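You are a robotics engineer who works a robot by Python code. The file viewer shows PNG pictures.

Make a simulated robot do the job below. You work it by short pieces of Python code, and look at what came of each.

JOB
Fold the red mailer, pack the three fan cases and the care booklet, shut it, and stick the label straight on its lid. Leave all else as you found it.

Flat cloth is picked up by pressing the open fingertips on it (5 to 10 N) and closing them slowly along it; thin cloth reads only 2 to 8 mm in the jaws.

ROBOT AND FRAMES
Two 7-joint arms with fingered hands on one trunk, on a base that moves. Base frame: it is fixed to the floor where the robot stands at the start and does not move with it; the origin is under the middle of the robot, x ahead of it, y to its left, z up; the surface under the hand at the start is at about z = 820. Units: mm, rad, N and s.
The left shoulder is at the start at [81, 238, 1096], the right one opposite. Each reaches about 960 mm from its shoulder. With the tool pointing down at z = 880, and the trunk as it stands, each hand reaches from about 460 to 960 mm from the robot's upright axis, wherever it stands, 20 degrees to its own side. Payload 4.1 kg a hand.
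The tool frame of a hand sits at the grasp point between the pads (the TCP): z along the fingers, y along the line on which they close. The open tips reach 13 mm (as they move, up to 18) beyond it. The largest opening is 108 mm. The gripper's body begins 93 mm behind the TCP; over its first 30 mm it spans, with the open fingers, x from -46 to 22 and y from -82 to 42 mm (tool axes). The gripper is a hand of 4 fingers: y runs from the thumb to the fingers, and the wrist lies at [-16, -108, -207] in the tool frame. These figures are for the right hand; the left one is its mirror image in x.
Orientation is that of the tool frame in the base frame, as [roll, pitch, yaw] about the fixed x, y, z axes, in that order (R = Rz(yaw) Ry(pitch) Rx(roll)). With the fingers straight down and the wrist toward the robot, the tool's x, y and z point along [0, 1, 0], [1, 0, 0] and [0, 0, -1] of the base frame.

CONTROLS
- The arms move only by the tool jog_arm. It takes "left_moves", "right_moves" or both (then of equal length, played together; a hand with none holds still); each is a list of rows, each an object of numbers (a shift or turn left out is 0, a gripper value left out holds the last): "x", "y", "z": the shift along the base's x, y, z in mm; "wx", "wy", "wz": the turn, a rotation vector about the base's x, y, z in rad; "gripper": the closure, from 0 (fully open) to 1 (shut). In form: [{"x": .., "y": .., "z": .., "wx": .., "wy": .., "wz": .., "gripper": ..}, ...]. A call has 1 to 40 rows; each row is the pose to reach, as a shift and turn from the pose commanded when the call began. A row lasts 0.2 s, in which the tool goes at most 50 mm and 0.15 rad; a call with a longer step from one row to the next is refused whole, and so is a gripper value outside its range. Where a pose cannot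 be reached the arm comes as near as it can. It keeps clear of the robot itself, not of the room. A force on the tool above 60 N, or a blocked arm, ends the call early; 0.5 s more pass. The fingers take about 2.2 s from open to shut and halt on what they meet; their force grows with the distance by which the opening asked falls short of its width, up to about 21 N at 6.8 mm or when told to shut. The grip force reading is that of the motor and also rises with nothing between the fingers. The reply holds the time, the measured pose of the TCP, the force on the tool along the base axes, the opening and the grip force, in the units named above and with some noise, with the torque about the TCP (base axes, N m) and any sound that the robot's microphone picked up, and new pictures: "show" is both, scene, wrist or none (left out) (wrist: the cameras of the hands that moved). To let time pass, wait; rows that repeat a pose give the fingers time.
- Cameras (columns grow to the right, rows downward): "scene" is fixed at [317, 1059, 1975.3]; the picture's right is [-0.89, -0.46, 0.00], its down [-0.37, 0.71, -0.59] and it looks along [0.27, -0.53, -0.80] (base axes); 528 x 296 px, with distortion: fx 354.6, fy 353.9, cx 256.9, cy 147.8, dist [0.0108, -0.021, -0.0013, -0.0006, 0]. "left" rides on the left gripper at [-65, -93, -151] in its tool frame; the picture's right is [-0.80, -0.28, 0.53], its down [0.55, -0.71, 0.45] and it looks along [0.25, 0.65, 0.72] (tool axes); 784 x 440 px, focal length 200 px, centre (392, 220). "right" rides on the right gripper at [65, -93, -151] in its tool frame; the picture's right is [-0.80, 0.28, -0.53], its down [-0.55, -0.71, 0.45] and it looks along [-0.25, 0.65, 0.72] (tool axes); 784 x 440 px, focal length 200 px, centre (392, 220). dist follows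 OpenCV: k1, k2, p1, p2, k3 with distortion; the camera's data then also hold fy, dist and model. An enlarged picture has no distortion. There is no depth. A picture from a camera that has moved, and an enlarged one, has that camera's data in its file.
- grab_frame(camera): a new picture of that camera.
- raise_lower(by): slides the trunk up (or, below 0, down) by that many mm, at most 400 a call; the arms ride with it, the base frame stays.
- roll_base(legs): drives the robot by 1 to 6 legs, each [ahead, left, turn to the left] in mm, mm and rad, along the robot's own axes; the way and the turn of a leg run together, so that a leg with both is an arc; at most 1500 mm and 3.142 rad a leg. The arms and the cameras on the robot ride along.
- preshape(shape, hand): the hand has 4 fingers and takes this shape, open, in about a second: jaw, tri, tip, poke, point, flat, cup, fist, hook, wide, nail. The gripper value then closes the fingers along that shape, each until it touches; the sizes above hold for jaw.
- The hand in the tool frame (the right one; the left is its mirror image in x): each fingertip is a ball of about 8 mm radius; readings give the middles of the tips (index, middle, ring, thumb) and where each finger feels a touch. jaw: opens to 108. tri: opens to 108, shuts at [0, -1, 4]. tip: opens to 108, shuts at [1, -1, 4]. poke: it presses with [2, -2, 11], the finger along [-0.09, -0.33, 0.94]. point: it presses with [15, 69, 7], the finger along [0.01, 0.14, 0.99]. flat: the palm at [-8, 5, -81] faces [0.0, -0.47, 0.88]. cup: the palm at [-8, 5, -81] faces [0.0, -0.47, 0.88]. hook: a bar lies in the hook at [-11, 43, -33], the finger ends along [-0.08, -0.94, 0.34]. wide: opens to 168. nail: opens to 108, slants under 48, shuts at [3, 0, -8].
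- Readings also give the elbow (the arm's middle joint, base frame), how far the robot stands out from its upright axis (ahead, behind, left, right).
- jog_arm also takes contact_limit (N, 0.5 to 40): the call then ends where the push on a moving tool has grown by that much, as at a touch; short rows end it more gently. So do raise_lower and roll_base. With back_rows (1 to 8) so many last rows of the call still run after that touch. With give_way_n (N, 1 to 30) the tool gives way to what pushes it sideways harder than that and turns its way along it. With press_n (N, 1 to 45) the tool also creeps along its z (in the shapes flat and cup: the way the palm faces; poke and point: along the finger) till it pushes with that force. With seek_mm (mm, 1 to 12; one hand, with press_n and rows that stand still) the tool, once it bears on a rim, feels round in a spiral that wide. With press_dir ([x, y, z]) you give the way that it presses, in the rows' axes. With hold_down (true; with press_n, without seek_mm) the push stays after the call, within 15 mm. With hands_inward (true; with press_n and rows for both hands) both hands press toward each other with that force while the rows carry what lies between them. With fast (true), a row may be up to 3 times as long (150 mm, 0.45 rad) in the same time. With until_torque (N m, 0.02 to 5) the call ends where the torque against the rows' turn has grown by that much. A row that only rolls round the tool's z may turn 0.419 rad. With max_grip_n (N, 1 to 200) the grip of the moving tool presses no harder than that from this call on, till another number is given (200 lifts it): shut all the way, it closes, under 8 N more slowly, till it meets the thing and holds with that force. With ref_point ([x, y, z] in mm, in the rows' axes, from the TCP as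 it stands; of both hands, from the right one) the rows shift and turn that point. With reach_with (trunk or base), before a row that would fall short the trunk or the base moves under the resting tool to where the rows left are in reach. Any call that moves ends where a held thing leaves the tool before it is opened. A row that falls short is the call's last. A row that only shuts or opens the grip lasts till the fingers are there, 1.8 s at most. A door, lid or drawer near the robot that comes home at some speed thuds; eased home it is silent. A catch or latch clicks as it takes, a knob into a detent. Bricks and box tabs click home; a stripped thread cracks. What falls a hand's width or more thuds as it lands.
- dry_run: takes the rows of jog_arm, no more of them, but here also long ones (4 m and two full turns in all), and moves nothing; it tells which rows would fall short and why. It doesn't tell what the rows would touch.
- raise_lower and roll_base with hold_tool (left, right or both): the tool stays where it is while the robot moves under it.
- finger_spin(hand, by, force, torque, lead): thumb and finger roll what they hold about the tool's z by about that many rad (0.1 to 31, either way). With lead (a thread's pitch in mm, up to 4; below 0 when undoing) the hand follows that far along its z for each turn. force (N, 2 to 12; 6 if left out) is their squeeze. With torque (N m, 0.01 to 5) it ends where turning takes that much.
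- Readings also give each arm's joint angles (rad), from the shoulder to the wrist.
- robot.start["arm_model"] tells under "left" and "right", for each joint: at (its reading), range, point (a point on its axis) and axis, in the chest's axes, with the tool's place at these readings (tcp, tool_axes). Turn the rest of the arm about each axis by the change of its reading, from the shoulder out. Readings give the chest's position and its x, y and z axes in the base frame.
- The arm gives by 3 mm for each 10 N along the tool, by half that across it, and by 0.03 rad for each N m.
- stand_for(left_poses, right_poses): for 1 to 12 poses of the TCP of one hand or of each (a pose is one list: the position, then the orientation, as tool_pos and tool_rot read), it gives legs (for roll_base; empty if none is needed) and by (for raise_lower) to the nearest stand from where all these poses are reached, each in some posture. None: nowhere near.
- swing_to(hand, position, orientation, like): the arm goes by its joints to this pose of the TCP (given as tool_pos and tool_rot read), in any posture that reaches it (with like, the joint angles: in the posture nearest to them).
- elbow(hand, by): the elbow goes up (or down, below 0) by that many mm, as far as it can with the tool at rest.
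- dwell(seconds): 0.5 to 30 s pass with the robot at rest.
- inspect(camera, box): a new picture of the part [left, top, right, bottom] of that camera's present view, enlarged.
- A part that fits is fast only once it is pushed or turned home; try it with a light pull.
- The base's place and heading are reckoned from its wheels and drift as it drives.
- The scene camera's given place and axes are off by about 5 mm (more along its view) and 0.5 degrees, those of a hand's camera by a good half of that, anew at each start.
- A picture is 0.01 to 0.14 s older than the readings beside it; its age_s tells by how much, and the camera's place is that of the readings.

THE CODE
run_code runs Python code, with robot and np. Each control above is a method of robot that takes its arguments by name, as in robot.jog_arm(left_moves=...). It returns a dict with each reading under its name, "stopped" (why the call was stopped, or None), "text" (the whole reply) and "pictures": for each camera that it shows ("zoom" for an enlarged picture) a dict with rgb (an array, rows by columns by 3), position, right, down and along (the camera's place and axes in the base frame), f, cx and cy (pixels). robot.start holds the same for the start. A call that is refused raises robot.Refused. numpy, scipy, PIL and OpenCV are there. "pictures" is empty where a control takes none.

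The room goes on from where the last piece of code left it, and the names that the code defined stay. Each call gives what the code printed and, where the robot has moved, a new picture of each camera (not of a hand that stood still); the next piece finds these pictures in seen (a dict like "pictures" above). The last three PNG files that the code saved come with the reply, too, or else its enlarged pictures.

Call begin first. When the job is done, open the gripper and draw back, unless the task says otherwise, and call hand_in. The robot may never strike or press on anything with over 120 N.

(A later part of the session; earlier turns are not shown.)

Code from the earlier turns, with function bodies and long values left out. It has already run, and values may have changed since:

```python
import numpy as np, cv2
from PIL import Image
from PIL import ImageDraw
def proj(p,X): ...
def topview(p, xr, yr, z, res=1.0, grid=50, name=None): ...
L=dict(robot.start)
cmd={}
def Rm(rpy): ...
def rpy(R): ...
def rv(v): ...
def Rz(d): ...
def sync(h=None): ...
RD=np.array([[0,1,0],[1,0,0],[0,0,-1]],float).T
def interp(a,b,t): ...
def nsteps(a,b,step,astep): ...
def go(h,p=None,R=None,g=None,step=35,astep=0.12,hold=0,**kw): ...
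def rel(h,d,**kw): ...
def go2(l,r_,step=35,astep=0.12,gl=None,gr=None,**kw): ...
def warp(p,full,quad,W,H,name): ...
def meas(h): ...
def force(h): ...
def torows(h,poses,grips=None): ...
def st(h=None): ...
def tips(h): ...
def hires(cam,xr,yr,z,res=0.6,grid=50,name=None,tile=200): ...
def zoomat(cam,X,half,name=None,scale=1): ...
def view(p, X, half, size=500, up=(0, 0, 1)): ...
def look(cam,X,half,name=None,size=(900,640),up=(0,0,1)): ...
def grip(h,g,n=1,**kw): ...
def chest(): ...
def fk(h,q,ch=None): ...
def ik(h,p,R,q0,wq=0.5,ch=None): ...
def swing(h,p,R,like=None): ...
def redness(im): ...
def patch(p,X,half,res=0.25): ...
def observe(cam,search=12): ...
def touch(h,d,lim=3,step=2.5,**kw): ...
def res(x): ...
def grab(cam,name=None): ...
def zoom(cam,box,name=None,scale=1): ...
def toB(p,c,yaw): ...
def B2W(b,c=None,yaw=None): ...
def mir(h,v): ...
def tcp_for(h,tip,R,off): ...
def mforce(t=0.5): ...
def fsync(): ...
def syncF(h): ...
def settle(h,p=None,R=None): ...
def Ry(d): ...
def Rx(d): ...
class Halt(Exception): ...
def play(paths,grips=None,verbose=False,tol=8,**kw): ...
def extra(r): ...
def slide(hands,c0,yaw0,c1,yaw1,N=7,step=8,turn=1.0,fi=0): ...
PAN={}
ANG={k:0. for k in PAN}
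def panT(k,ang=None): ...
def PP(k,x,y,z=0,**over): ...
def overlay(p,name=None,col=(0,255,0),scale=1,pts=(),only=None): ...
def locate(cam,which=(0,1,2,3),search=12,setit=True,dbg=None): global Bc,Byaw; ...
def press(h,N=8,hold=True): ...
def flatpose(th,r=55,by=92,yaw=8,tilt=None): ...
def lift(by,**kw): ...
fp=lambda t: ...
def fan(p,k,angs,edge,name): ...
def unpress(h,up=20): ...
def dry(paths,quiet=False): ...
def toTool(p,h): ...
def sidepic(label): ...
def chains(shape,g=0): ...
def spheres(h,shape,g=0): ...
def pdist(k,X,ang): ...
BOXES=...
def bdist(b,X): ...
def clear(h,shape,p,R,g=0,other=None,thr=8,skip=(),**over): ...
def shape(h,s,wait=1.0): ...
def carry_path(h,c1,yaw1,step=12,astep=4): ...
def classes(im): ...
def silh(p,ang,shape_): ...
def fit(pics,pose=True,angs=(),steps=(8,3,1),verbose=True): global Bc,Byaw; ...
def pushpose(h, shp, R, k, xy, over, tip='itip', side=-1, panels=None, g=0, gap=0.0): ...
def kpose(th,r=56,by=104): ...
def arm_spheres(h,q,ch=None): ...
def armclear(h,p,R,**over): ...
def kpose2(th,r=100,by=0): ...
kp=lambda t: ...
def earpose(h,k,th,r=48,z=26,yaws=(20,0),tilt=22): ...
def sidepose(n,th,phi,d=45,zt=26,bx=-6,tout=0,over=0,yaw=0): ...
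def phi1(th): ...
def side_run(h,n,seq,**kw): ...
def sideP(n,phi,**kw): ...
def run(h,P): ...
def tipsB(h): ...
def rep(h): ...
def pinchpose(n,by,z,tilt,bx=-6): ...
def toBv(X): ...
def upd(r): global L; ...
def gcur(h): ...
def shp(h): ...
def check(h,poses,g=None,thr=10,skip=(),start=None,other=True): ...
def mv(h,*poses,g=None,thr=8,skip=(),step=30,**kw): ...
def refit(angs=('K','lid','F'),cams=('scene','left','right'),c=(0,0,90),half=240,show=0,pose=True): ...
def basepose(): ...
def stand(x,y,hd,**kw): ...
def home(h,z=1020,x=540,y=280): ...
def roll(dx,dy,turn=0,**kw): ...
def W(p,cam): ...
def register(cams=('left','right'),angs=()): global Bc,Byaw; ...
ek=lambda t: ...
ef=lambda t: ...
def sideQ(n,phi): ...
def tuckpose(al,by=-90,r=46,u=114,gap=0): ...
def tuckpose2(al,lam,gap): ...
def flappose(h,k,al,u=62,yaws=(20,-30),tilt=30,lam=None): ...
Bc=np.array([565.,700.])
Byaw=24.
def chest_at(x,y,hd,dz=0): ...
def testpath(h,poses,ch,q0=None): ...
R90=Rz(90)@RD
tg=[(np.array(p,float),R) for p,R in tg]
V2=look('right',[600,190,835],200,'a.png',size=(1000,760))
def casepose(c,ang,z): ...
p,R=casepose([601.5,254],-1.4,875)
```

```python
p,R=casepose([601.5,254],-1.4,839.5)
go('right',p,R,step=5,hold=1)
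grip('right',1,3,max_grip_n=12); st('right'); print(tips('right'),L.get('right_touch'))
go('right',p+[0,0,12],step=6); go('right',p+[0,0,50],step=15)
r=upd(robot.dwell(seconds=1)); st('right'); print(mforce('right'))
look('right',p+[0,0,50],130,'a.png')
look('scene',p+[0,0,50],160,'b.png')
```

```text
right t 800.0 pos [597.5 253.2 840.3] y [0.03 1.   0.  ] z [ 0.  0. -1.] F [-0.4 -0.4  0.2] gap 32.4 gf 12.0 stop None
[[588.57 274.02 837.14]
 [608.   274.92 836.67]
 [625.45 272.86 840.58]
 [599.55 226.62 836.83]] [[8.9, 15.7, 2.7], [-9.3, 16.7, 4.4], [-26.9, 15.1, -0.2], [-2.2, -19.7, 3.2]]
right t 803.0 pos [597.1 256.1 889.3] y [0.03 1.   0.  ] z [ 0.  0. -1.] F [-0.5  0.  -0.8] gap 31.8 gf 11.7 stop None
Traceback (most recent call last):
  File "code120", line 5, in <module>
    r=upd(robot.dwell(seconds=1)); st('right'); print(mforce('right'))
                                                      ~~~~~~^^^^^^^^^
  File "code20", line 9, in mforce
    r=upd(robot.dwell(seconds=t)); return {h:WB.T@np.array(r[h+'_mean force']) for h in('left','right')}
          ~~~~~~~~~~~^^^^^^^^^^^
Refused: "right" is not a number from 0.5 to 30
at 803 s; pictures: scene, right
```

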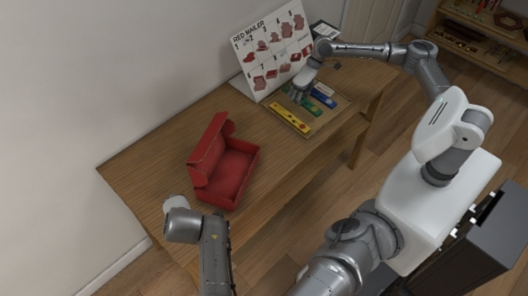

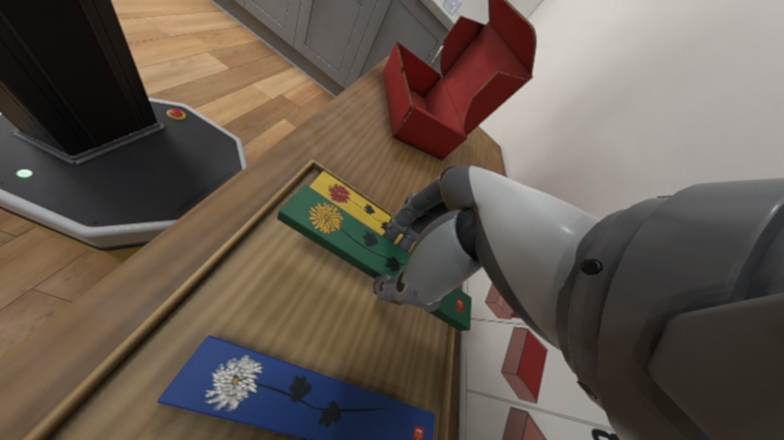

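```python
def caseview(h,name,dz=0.5,cam=None,half=130):
    p,R=meas(h); cam=cam or h
    v=look(cam,p,half,size=(1000,760))
    I=Image.fromarray(v['rgb']); d=ImageDraw.Draw(I)
    C=np.array([[-105,-18,0],[105,-18,0],[105,18,0],[-105,18,0],[-105,-18,0]],float)+INH
    for z in (0,15):
        X=(C@Rz(INA).T+[0,0,z])@R.T+p; d.line([tuple(x) for x in proj(v,X)],fill=(255,0,255))
    I.save(name); return v
INH=np.array([-3,-2,-0.5]); INA=0
v=caseview('right','a.png'); v2=caseview('right','b.png',cam='scene')
print(mforce(1))
```

```text
{'left': array([0.08, 0.11, 0.1 ]), 'right': array([-0.09,  0.05, -0.38])}
at 804 s; pictures: scene, a.png, b.png
```

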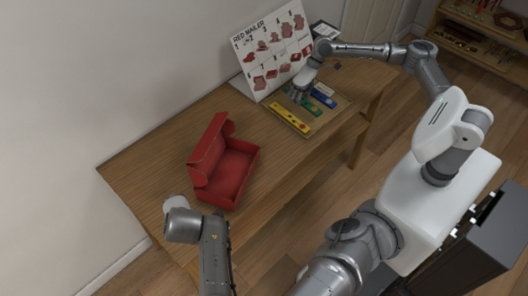

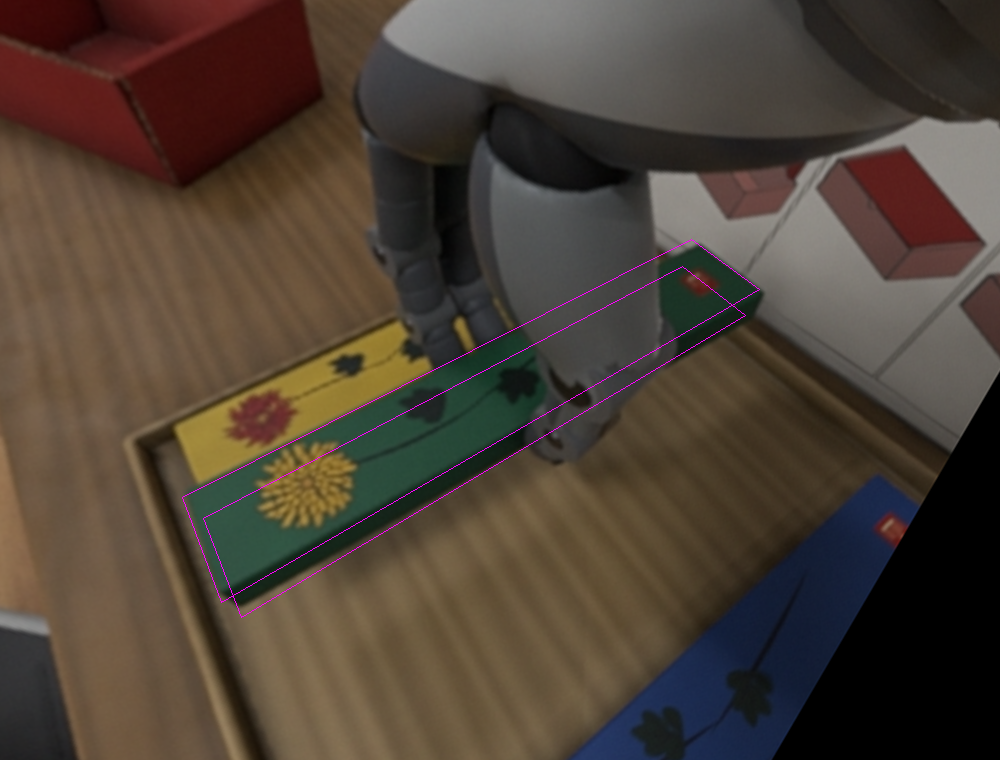

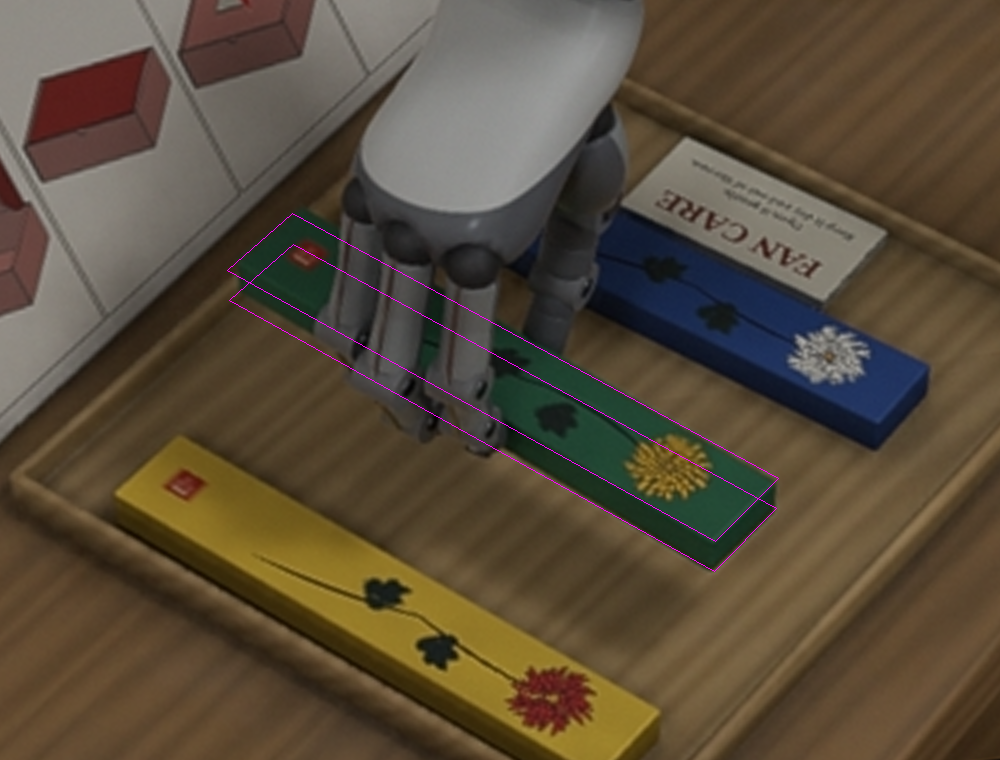

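```python
def heldpts(half=(105,18),th=15):
    xs=np.linspace(-half[0],half[0],22); return np.array([[x,y,z] for x in xs for y in(-half[1],half[1]) for z in(0,th)])@Rz(INA).T+INH
def heldcheck(h,poses,pts,skip=('base',)):
    prev=cmd[h]; w={}
    for b in poses:
        n=nsteps(prev,b,8,0.04)
        for i in range(1,n+1):
            p,R=interp(prev,b,i/n); X=pts@R.T+p
            for k in PAN:
                if k not in skip: w[k]=min(w.get(k,1e9),pdist(k,X,ANG).min())
            w['card']=min(w.get('card',1e9),bdist(BOXES['card'],X).min())
        prev=b
    return {k:round(float(v),1) for k,v in w.items() if v<15}
def inbox(bx,z,by=0,tilt=0):
    R=Rz(Byaw)@Ry(-tilt)@RD
    return B2W((bx,by,z))-R@(INH*[1,1,0]),R
def carry_in(bx=0,z=26):
    p,R=cmd['right']
    P=[(np.r_[p[:2],940],R),(np.array([540,430,945.]),Rz(70)@RD),(B2W((-90,-90,122)),Rz(Byaw+10)@RD),inbox(-55,118),inbox(-15,100),inbox(-5,85),inbox(bx,60),inbox(bx,z)]
    print(heldcheck('right',P,heldpts()), check('right',P,g=0.66,skip=('base','table')))
    return P
import builtins
print(gcur('right'))
P=carry_in()
print(dry({'right':P}))
```

```text
0.7055555555555555
{} {}
dry: every row is in reach
True
at 804 s; pictures: scene
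```

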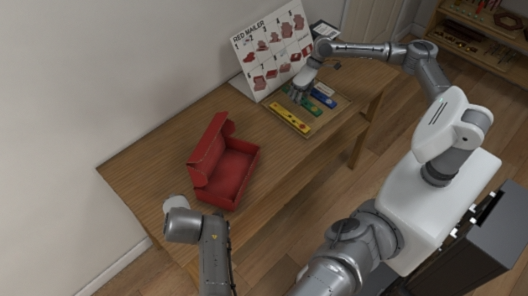

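```python
for p,R in P[:6]: go('right',p,R,step=25,astep=0.09)
st('right')
refit((),cams=('scene','left','right'))
v=caseview('right','a.png',half=170); v2=caseview('right','b.png',cam='scene',half=200); overlay(v,'c.png')
```

```text
right t 813.0 pos [553.3 701.2 908.4] y [ 0.91  0.42 -0.  ] z [-0. -0. -1.] F [-0.7  0.1 -1.2] gap 31.0 gf 12.3 stop None
fit [559.2 696.8] 24.6 {}
at 813 s; pictures: scene, right, a.png, b.png, c.png
```

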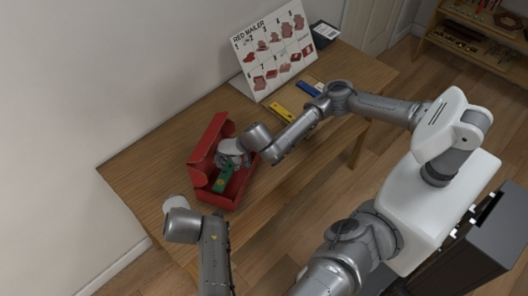

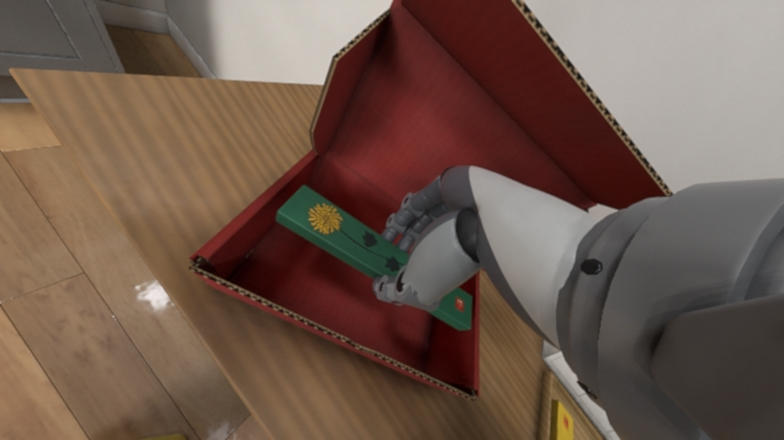

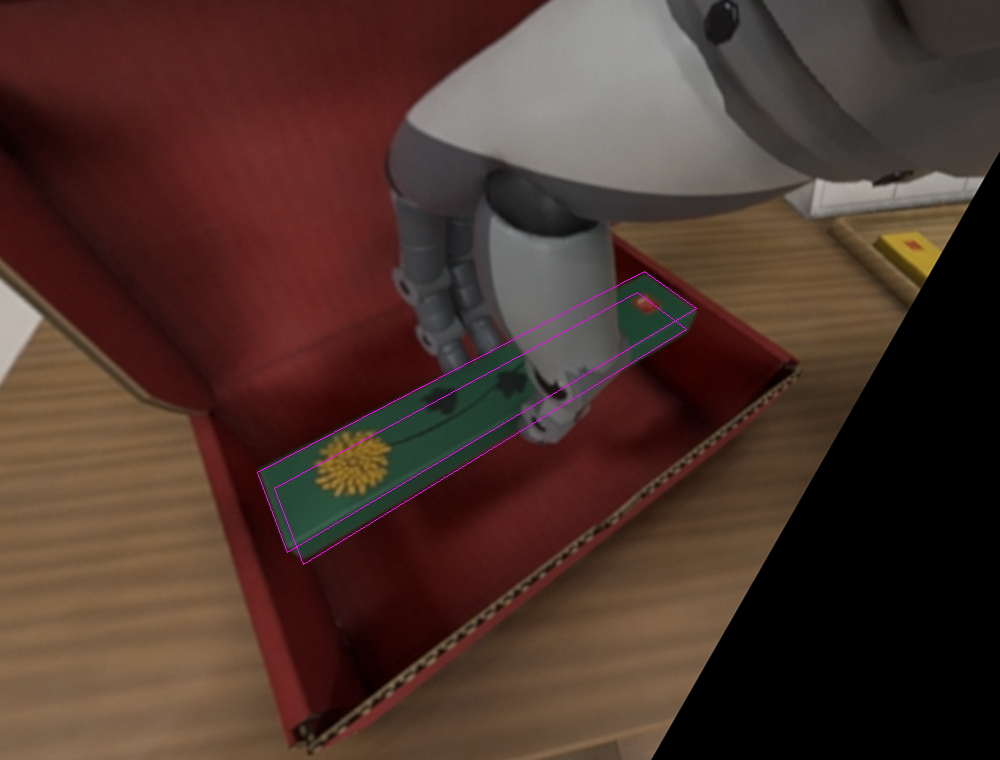

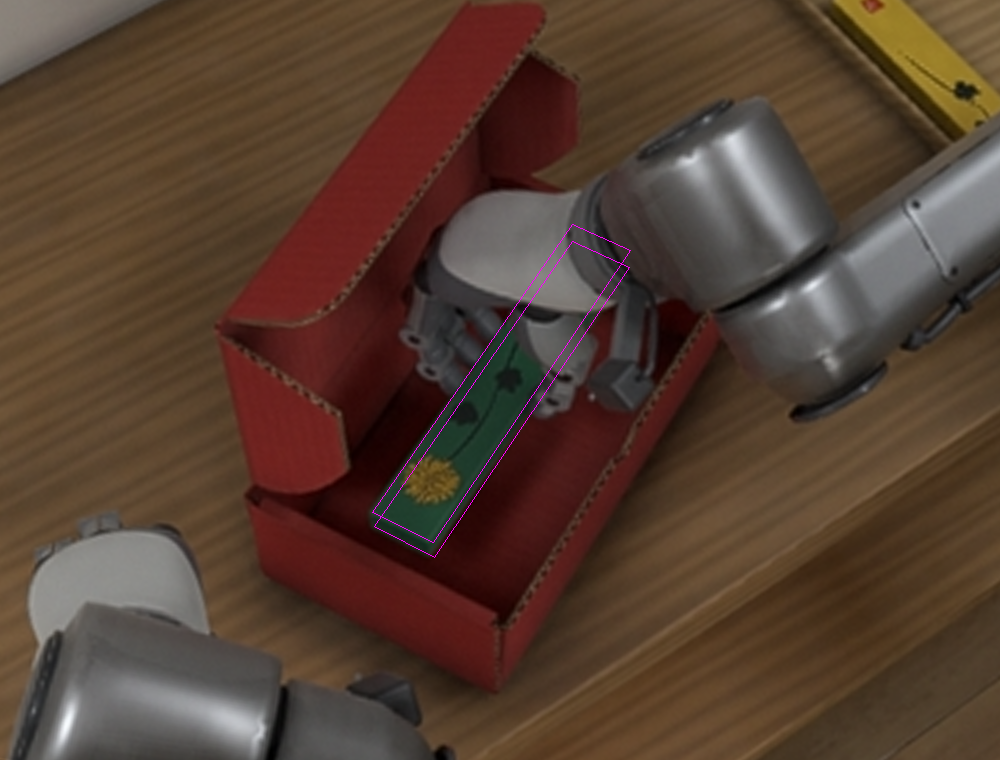

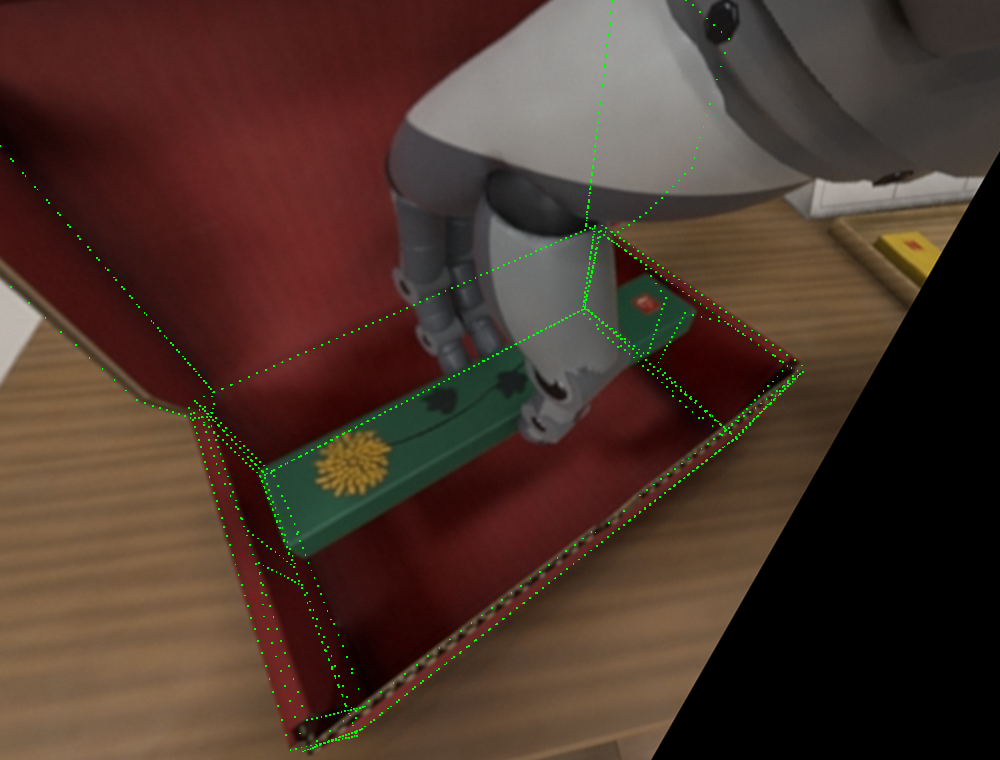

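```python
def setdown(bx,z0=25,g=0.58):
    for p,R in (inbox(bx,60),inbox(bx,z0)): go('right',p,R,step=15)
    fsync(); touch('right',[0,0,-16],lim=2.0,step=2); st('right'); print(toBv(meas('right')[0]))
    try: grip('right',g,2)
    except Halt as e: print(e)
    sync('right')
setdown(4)
p,R=cmd['right']; go('right',p+[0,0,24],step=10)
v=look('right',B2W((0,0,10)),150,'a.png')
for bx in (-40,-32,-20,0,12):
    print(bx,[(t,clear('right','jaw',B2W((bx,0,15)),Rz(Byaw)@Ry(-t)@RD,1,thr=6,skip=('base','table'))) for t in (0,-10,-20)])
```

```text
right t 816.8 pos [563.9 703.4 838.4] y [ 0.91  0.41 -0.  ] z [-0.  0. -1.] F [-0.2  1.1  0. ] gap 30.7 gf 11.9 stop stopped in row 7 (right hand): the force on the tool changed by as much as was asked; the commanded pose now lies on the row's line, as far along as the tool got
[ 6.98  4.06 17.2 ]
-40 [(0, {'F': ('t1', -8.1)}), (-10, {'F': ('t0', 1.3)}), (-20, {})]
-32 [(0, {'F': ('t0', -1.7)}), (-10, {}), (-20, {})]
-20 [(0, {}), (-10, {}), (-20, {})]
0 [(0, {}), (-10, {}), (-20, {'lid': ('m0', 5.7)})]
12 [(0, {}), (-10, {}), (-20, {'K': ('m0', -2.8), 'lid': ('m0', -6.3), 'tuck': ('wrist', -3.9)})]
at 819 s; pictures: scene, right, a.png
```

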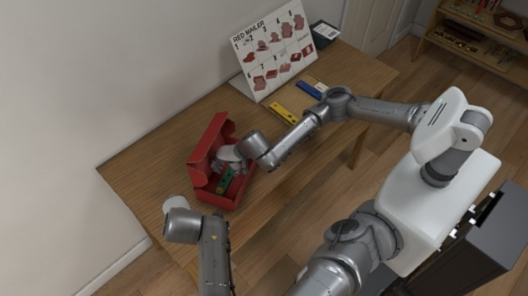

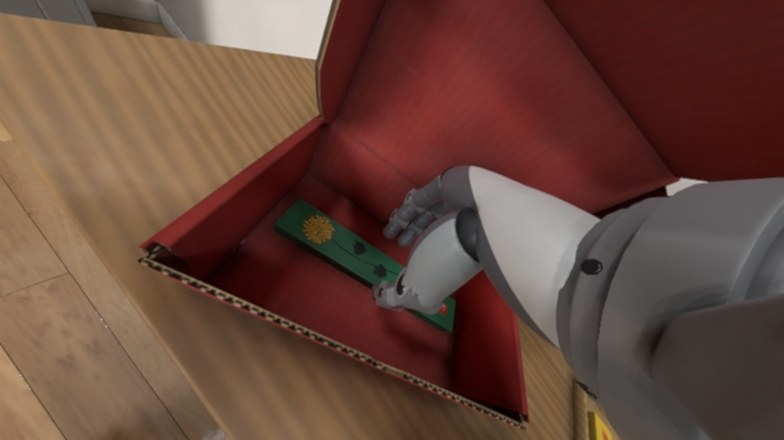

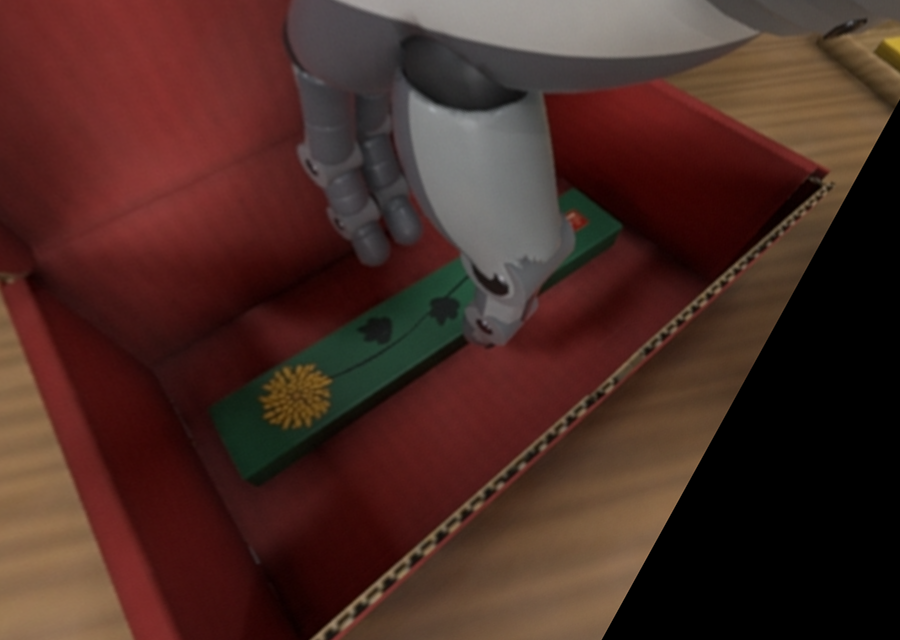

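```python
def bp(bx,by,z,t=0): return B2W((bx,by,z)),Rz(Byaw)@Ry(-t)@RD
grip('right',0.97,2,max_grip_n=200)
mv('right',bp(-41,10,42,-18),bp(-41,10,18,-18),thr=4,skip=('base','table'),step=12)
fsync()
play({'right':[bp(b,10,17.5,t) for b,t in zip(np.linspace(-37,7,12),np.linspace(-17,-5,12))]+[bp(7,10,17.5,-5)]}); st('right')
mv('right',bp(-5,10,22,-5),bp(-5,0,80,0),thr=4,skip=('base','table'),step=15)
def boxtop(cam='right',z=16,name='a.png'):
    v=look(cam,B2W((0,0,z)),170,size=(1100,800))
    xs=np.arange(90,-90,-0.33); ys=np.arange(140,-140,-0.33); Y,X=np.meshgrid(ys,xs)
    P=np.stack([X,Y,np.full_like(X,z)],-1)@Rz(Byaw).T+np.r_[Bc,821.2]
    uv=proj(v,P).astype(np.float32); I=Image.fromarray(cv2.remap(v['rgb'],uv[...,0],uv[...,1],cv2.INTER_CUBIC)); d=ImageDraw.Draw(I)
    for x in range(-80,81,20):
        d.text((2,(90-x)/.33-5),str(x),fill=(255,255,0))
        for y in range(-120,121,20):
            u,w=(140-y)/.33,(90-x)/.33; d.line([(u-2,w),(u+2,w)],fill=(0,255,255)); d.line([(u,w-2),(u,w+2)],fill=(0,255,255))
    for y in range(-120,121,20): d.text(((140-y)/.33-8,2),str(y),fill=(255,255,0))
    I.save(name)
refit(()); boxtop()
```

```text
right t 826.8 pos [561.3 708.6 841.2] y [ 0.91  0.42 -0.08] z [-0.07 -0.04 -1.  ] F [-0.1  0.2 -0.1] gap 1.8 gf 0.1 stop None
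fit [570.2 701.2] 24.6 {}
at 829 s; pictures: scene, right, a.png
```

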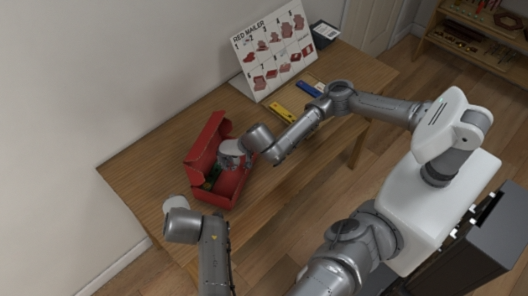

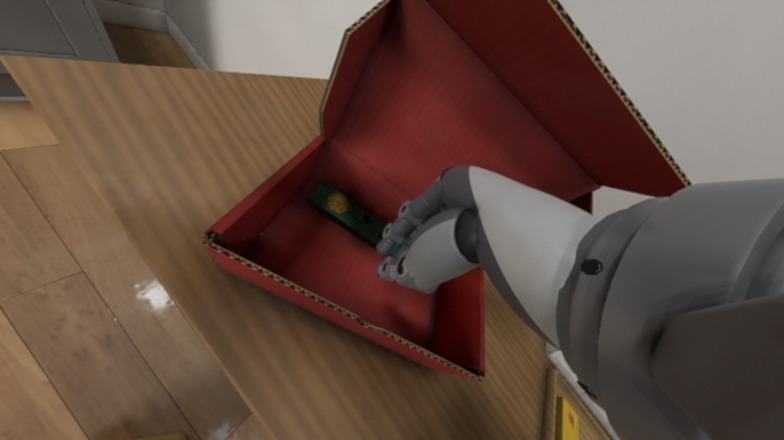

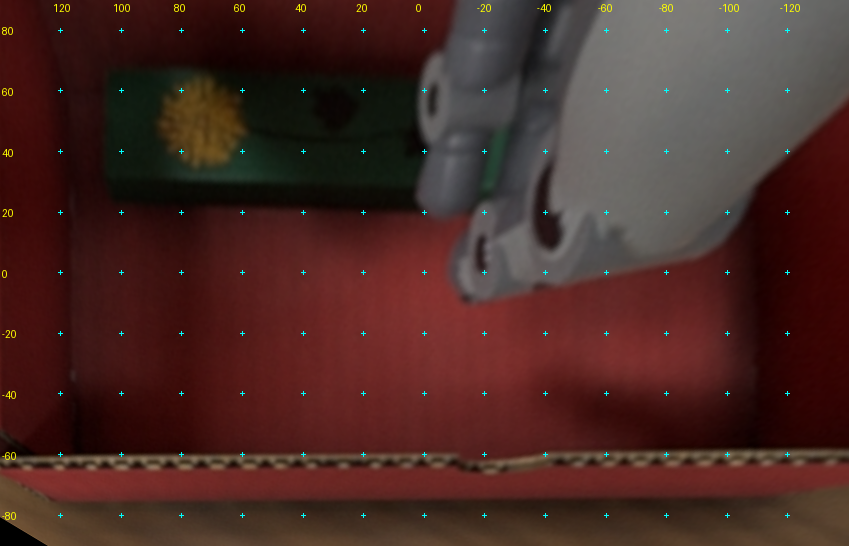

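```python
Bc=np.array([559.2,696.8])
mv('right',bp(-20,0,100),bp(-60,-20,125),thr=5)
refit(('K','lid','tuck'),show=3); print(Bc,Byaw,ANG)
```

```text
fit [570.2 700.8] 24.9 {'K': 86.2, 'lid': -0.4, 'tuck': 61.8}
[570.2 700.8] 24.910000000000004 {'base': 0.0, 'F': 87.4, 'K': 86.19999999999999, 'lid': -0.4, 'tuck': 61.800000000000004, 'eFL': 90, 'eKL': 90, 'SL': 90, 'spL': 90, 'IL': 89, 'dL': 89, 'eFR': 90, 'eKR': 90, 'SR': 90, 'spR': 90, 'IR': 89, 'dR': 89}
at 831 s; pictures: scene, right, a.png, b.png, c.png
```

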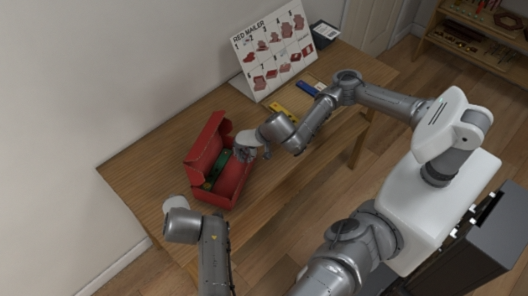

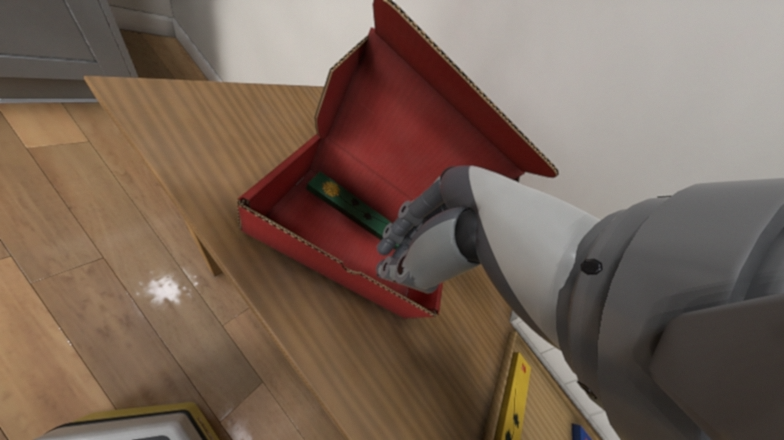

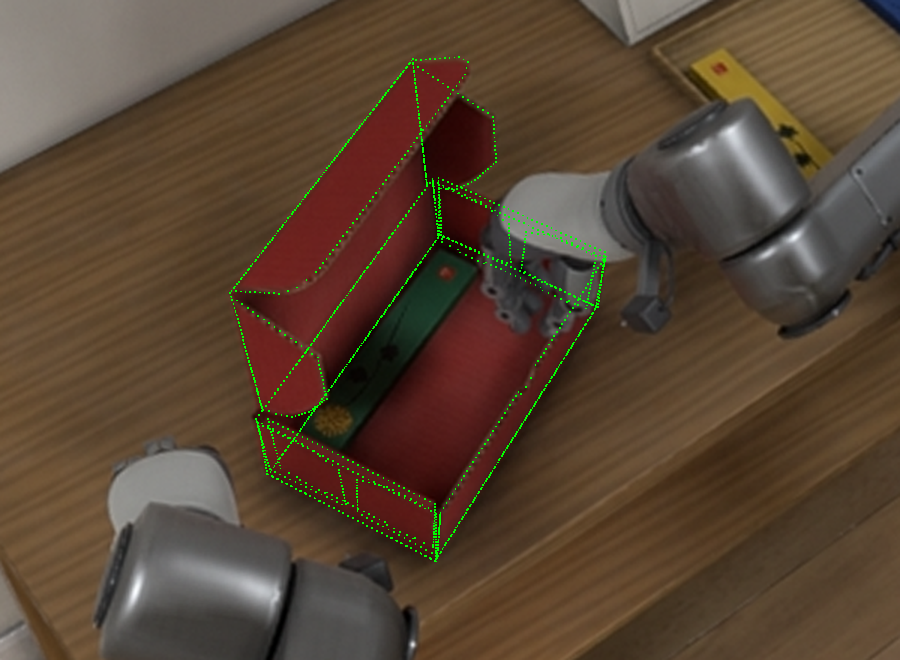

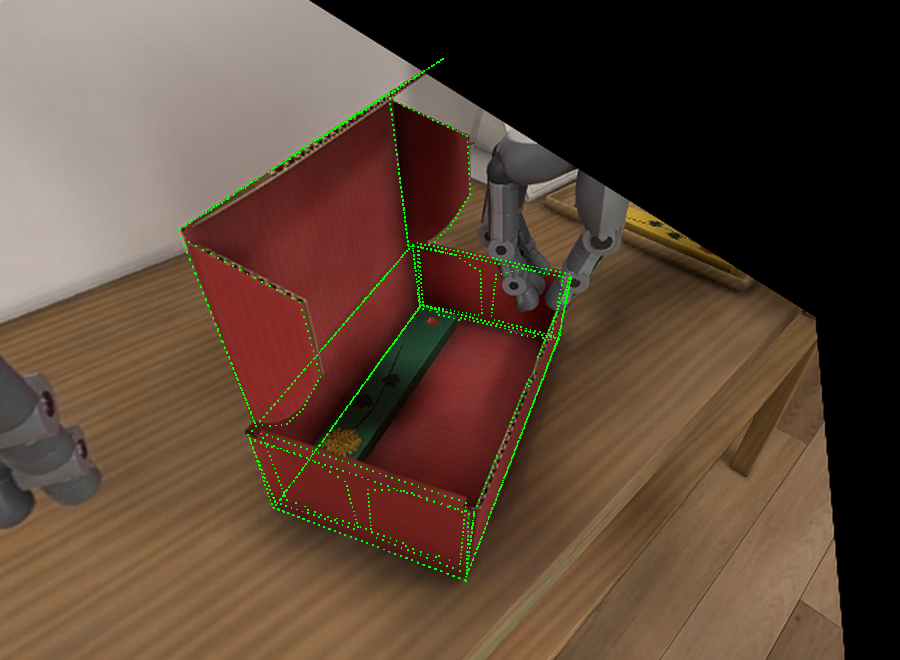

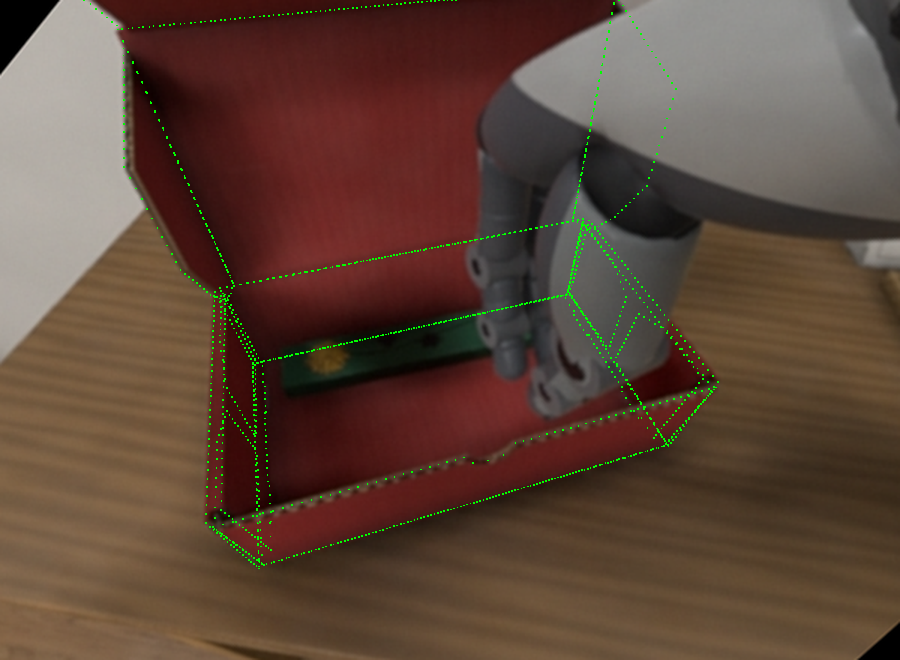

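```python
ANG['tuck']=64
mv('right',(B2W((-110,-120,125)),Rz(Byaw)@RD),([560,330,935],RD),([611,146,900],RD),g=0.1)
mv('right',([611,146,868],RD),skip=('tray',))
fsync(); touch('right',[0,0,-22],lim=2.0,step=2); st('right'); print(tips('right'))
p,R=cmd['right']
play({'right':[(p,R)]*4},press_n=3,press_dir=[0,0,-1]); st('right'); print(L.get('right_touch'))
p,R=cmd['right']
play({'right':[(p+[0,d,0],R) for d in np.linspace(3,36,12)]},press_n=3,press_dir=[0,0,-1]); st('right')
unpress('right',up=40)
v=look('scene',[600,200,840],200,'a.png')
topview(zoom('scene',[230,60,370,150]),(460,760),(40,380),840,res=0.4,grid=50,name='b.png')
```

```text
right t 840.0 pos [610.9 148.4 853.8] y [ 1.   -0.    0.01] z [ 0.01  0.   -1.  ] F [-0.1  0.5  0.4] gap 98.3 gf 0.1 stop stopped in row 9 (right hand): the force on the tool changed by as much as was asked; the commanded pose now lies on the row's line, as far along as the tool got
[[666.45 157.34 850.08]
 [667.07 138.44 850.46]
 [667.99 121.84 852.55]
 [555.38 140.9  850.33]]
right t 841.0 pos [611.2 148.  853.5] y [ 1.   -0.    0.01] z [ 0.01 -0.   -1.  ] F [0.2 0.1 2.9] gap 98.7 gf 0.1 stop None
[None, [-10.4, 57.5, 12.8], None, None]
right t 843.9 pos [612.6 185.6 850.9] y [ 1. -0. -0.] z [-0.  0. -1.] F [-0.6 -0.5 -0.2] gap 98.6 gf 0.1 stop None
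at 845 s; pictures: scene, right, a.png, b.png
```

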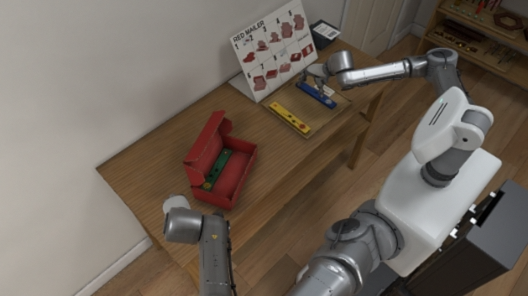

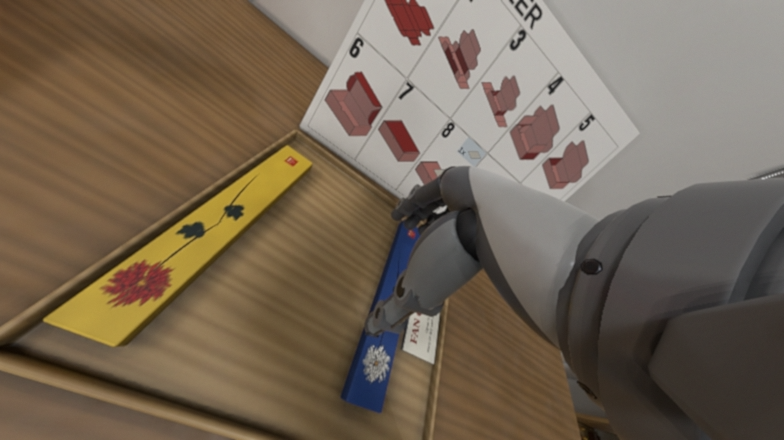

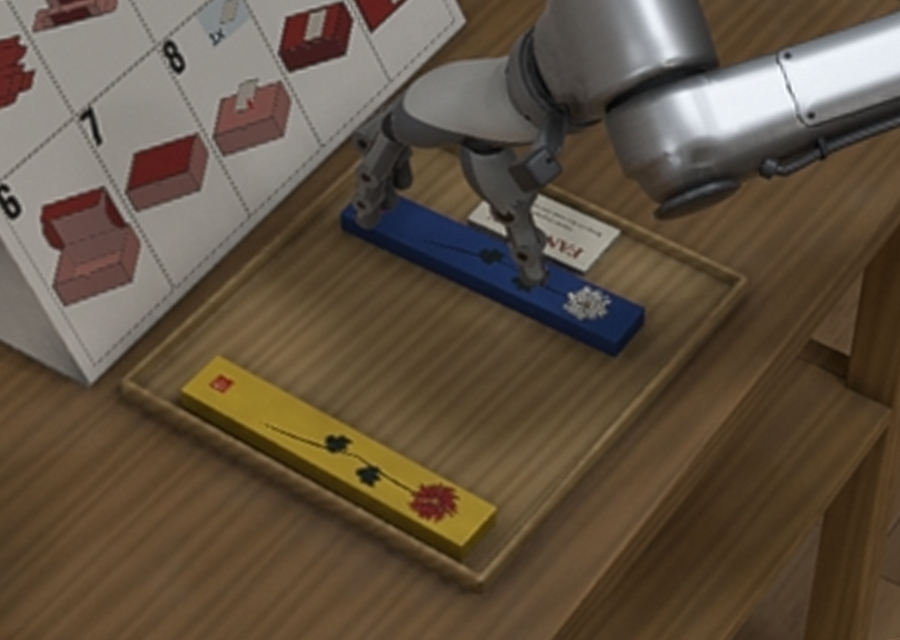

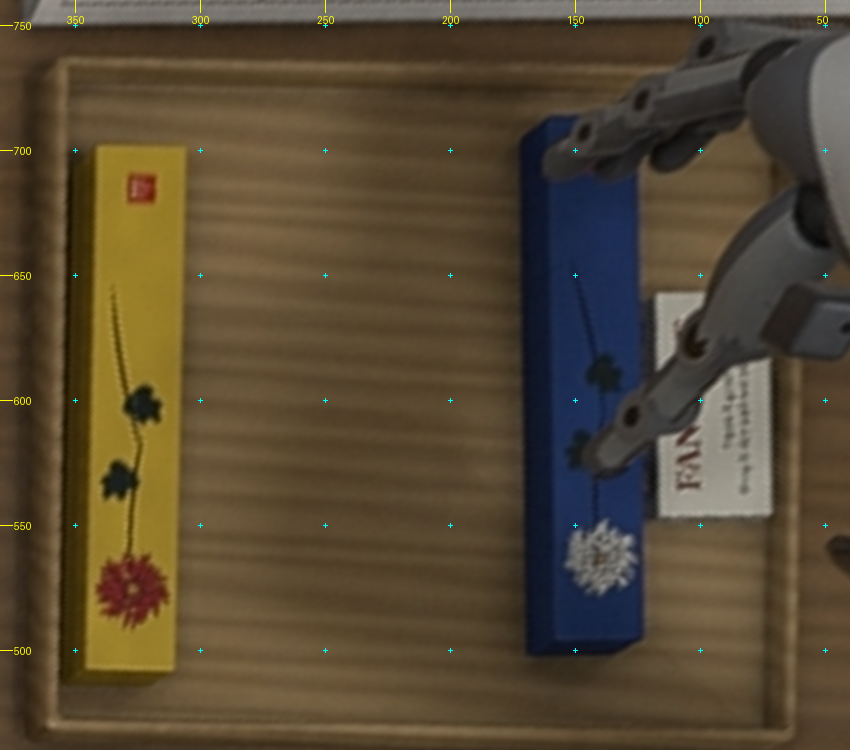

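```python
p,R=casepose([531,141.5],0.3,880)
mv('right',([580,160,900],Rz(45)@RD),(p,R),g=0.55)
go('right',np.r_[p[:2],850],step=10); fsync(); touch('right',[0,0,-10],lim=2.0,step=2); st('right')
go('right',np.r_[p[:2],840],R,step=5,hold=1)
grip('right',1,3,max_grip_n=8); st('right'); print(L.get('right_touch'))
q=np.r_[p[:2],840.3]
play({'right':[(q+[0,d,0],R) for d in np.linspace(4,48,12)]}); st('right')
try: grip('right',0.55,2)
except Halt as e: print(e)
sync('right'); go('right',q+[0,48,40],step=15)
p,R=casepose([611,190],0.3,880); mv('right',(p,R))
V=look('right',[600,200,840],190,size=(1000,760))
topview(V,(460,760),(40,380),841,res=0.4,grid=50,name='a.png')
```

```text
right t 851.4 pos [528.7 141.4 839.4] y [-0.01  1.    0.  ] z [ 0.  0. -1.] F [ 0.   0.2 -0.3] gap 49.0 gf 0.0 stop None
right t 853.7 pos [527.6 139.9 838.6] y [-0.01  1.   -0.  ] z [-0.01 -0.   -1.  ] F [-0.  -0.3 -0.4] gap 30.4 gf 7.7 stop None
[[8.3, 15.6, 4.4], [-10.6, 16.2, 4.0], [-27.3, 15.5, -0.2], [-1.8, -19.4, 2.9]]
right t 856.6 pos [527.8 187.9 841.1] y [-0.01  1.   -0.  ] z [-0.01 -0.   -1.  ] F [-0.3  0.1 -0.2] gap 30.6 gf 8.1 stop None
at 860 s; pictures: scene, right, a.png
```

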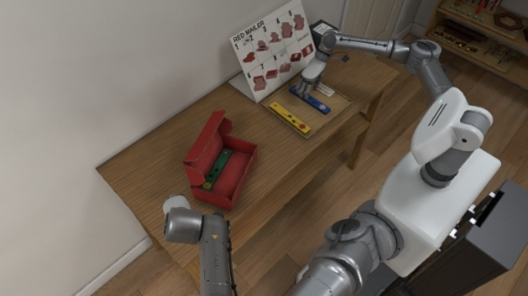

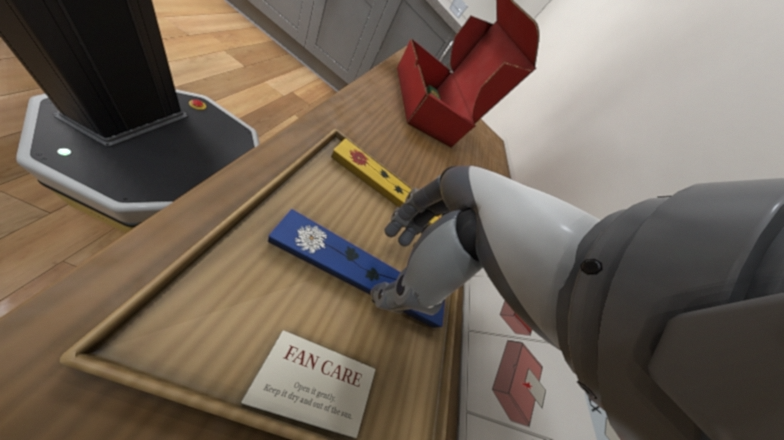

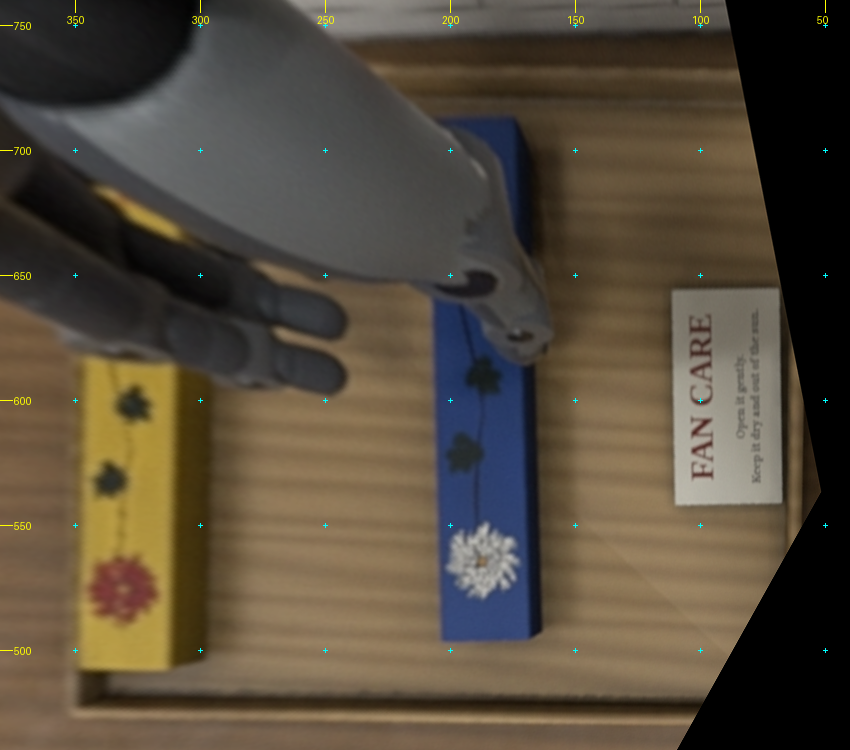

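```python
def pickcase(c,ang,z=839.5):
    p,R=casepose(c,ang,z)
    mv('right',(np.r_[p[:2],872],R),g=0.55,skip=('tray',))
    go('right',np.r_[p[:2],850],step=10); fsync(); touch('right',[0,0,z-850],lim=2.0,step=2); st('right')
    go('right',p,R,step=5,hold=1)
    grip('right',1,3,max_grip_n=12); st('right'); print(L.get('right_touch'))
    go('right',p+[0,0,12],step=6); go('right',p+[0,0,50],step=15); st('right')
pickcase([608.5,188.7],1.5)
v=caseview('right','a.png'); v2=caseview('right','b.png',cam='scene')
P=carry_in(); print(dry({'right':P}))
```

```text
right t 863.6 pos [607.6 187.  839.9] y [-0.02  1.   -0.  ] z [ 0. -0. -1.] F [ 0.4  0.2 -0.4] gap 48.1 gf 0.1 stop None
right t 866.2 pos [605.5 187.9 837.6] y [-0.03  1.    0.  ] z [-0.01  0.   -1.  ] F [0.2 0.7 0. ] gap 30.9 gf 12.2 stop None
[[8.1, 18.2, 3.9], [-9.1, 17.2, 3.9], [-27.1, 16.9, 0.1], [-1.9, -19.1, 3.5]]
right t 868.2 pos [603.7 187.  888.3] y [-0.03  1.    0.  ] z [-0.  0. -1.] F [1.1 1.2 0.1] gap 30.7 gf 11.7 stop None
{} {}
dry: every row is in reach
True
at 868 s; pictures: scene, right, a.png, b.png
```

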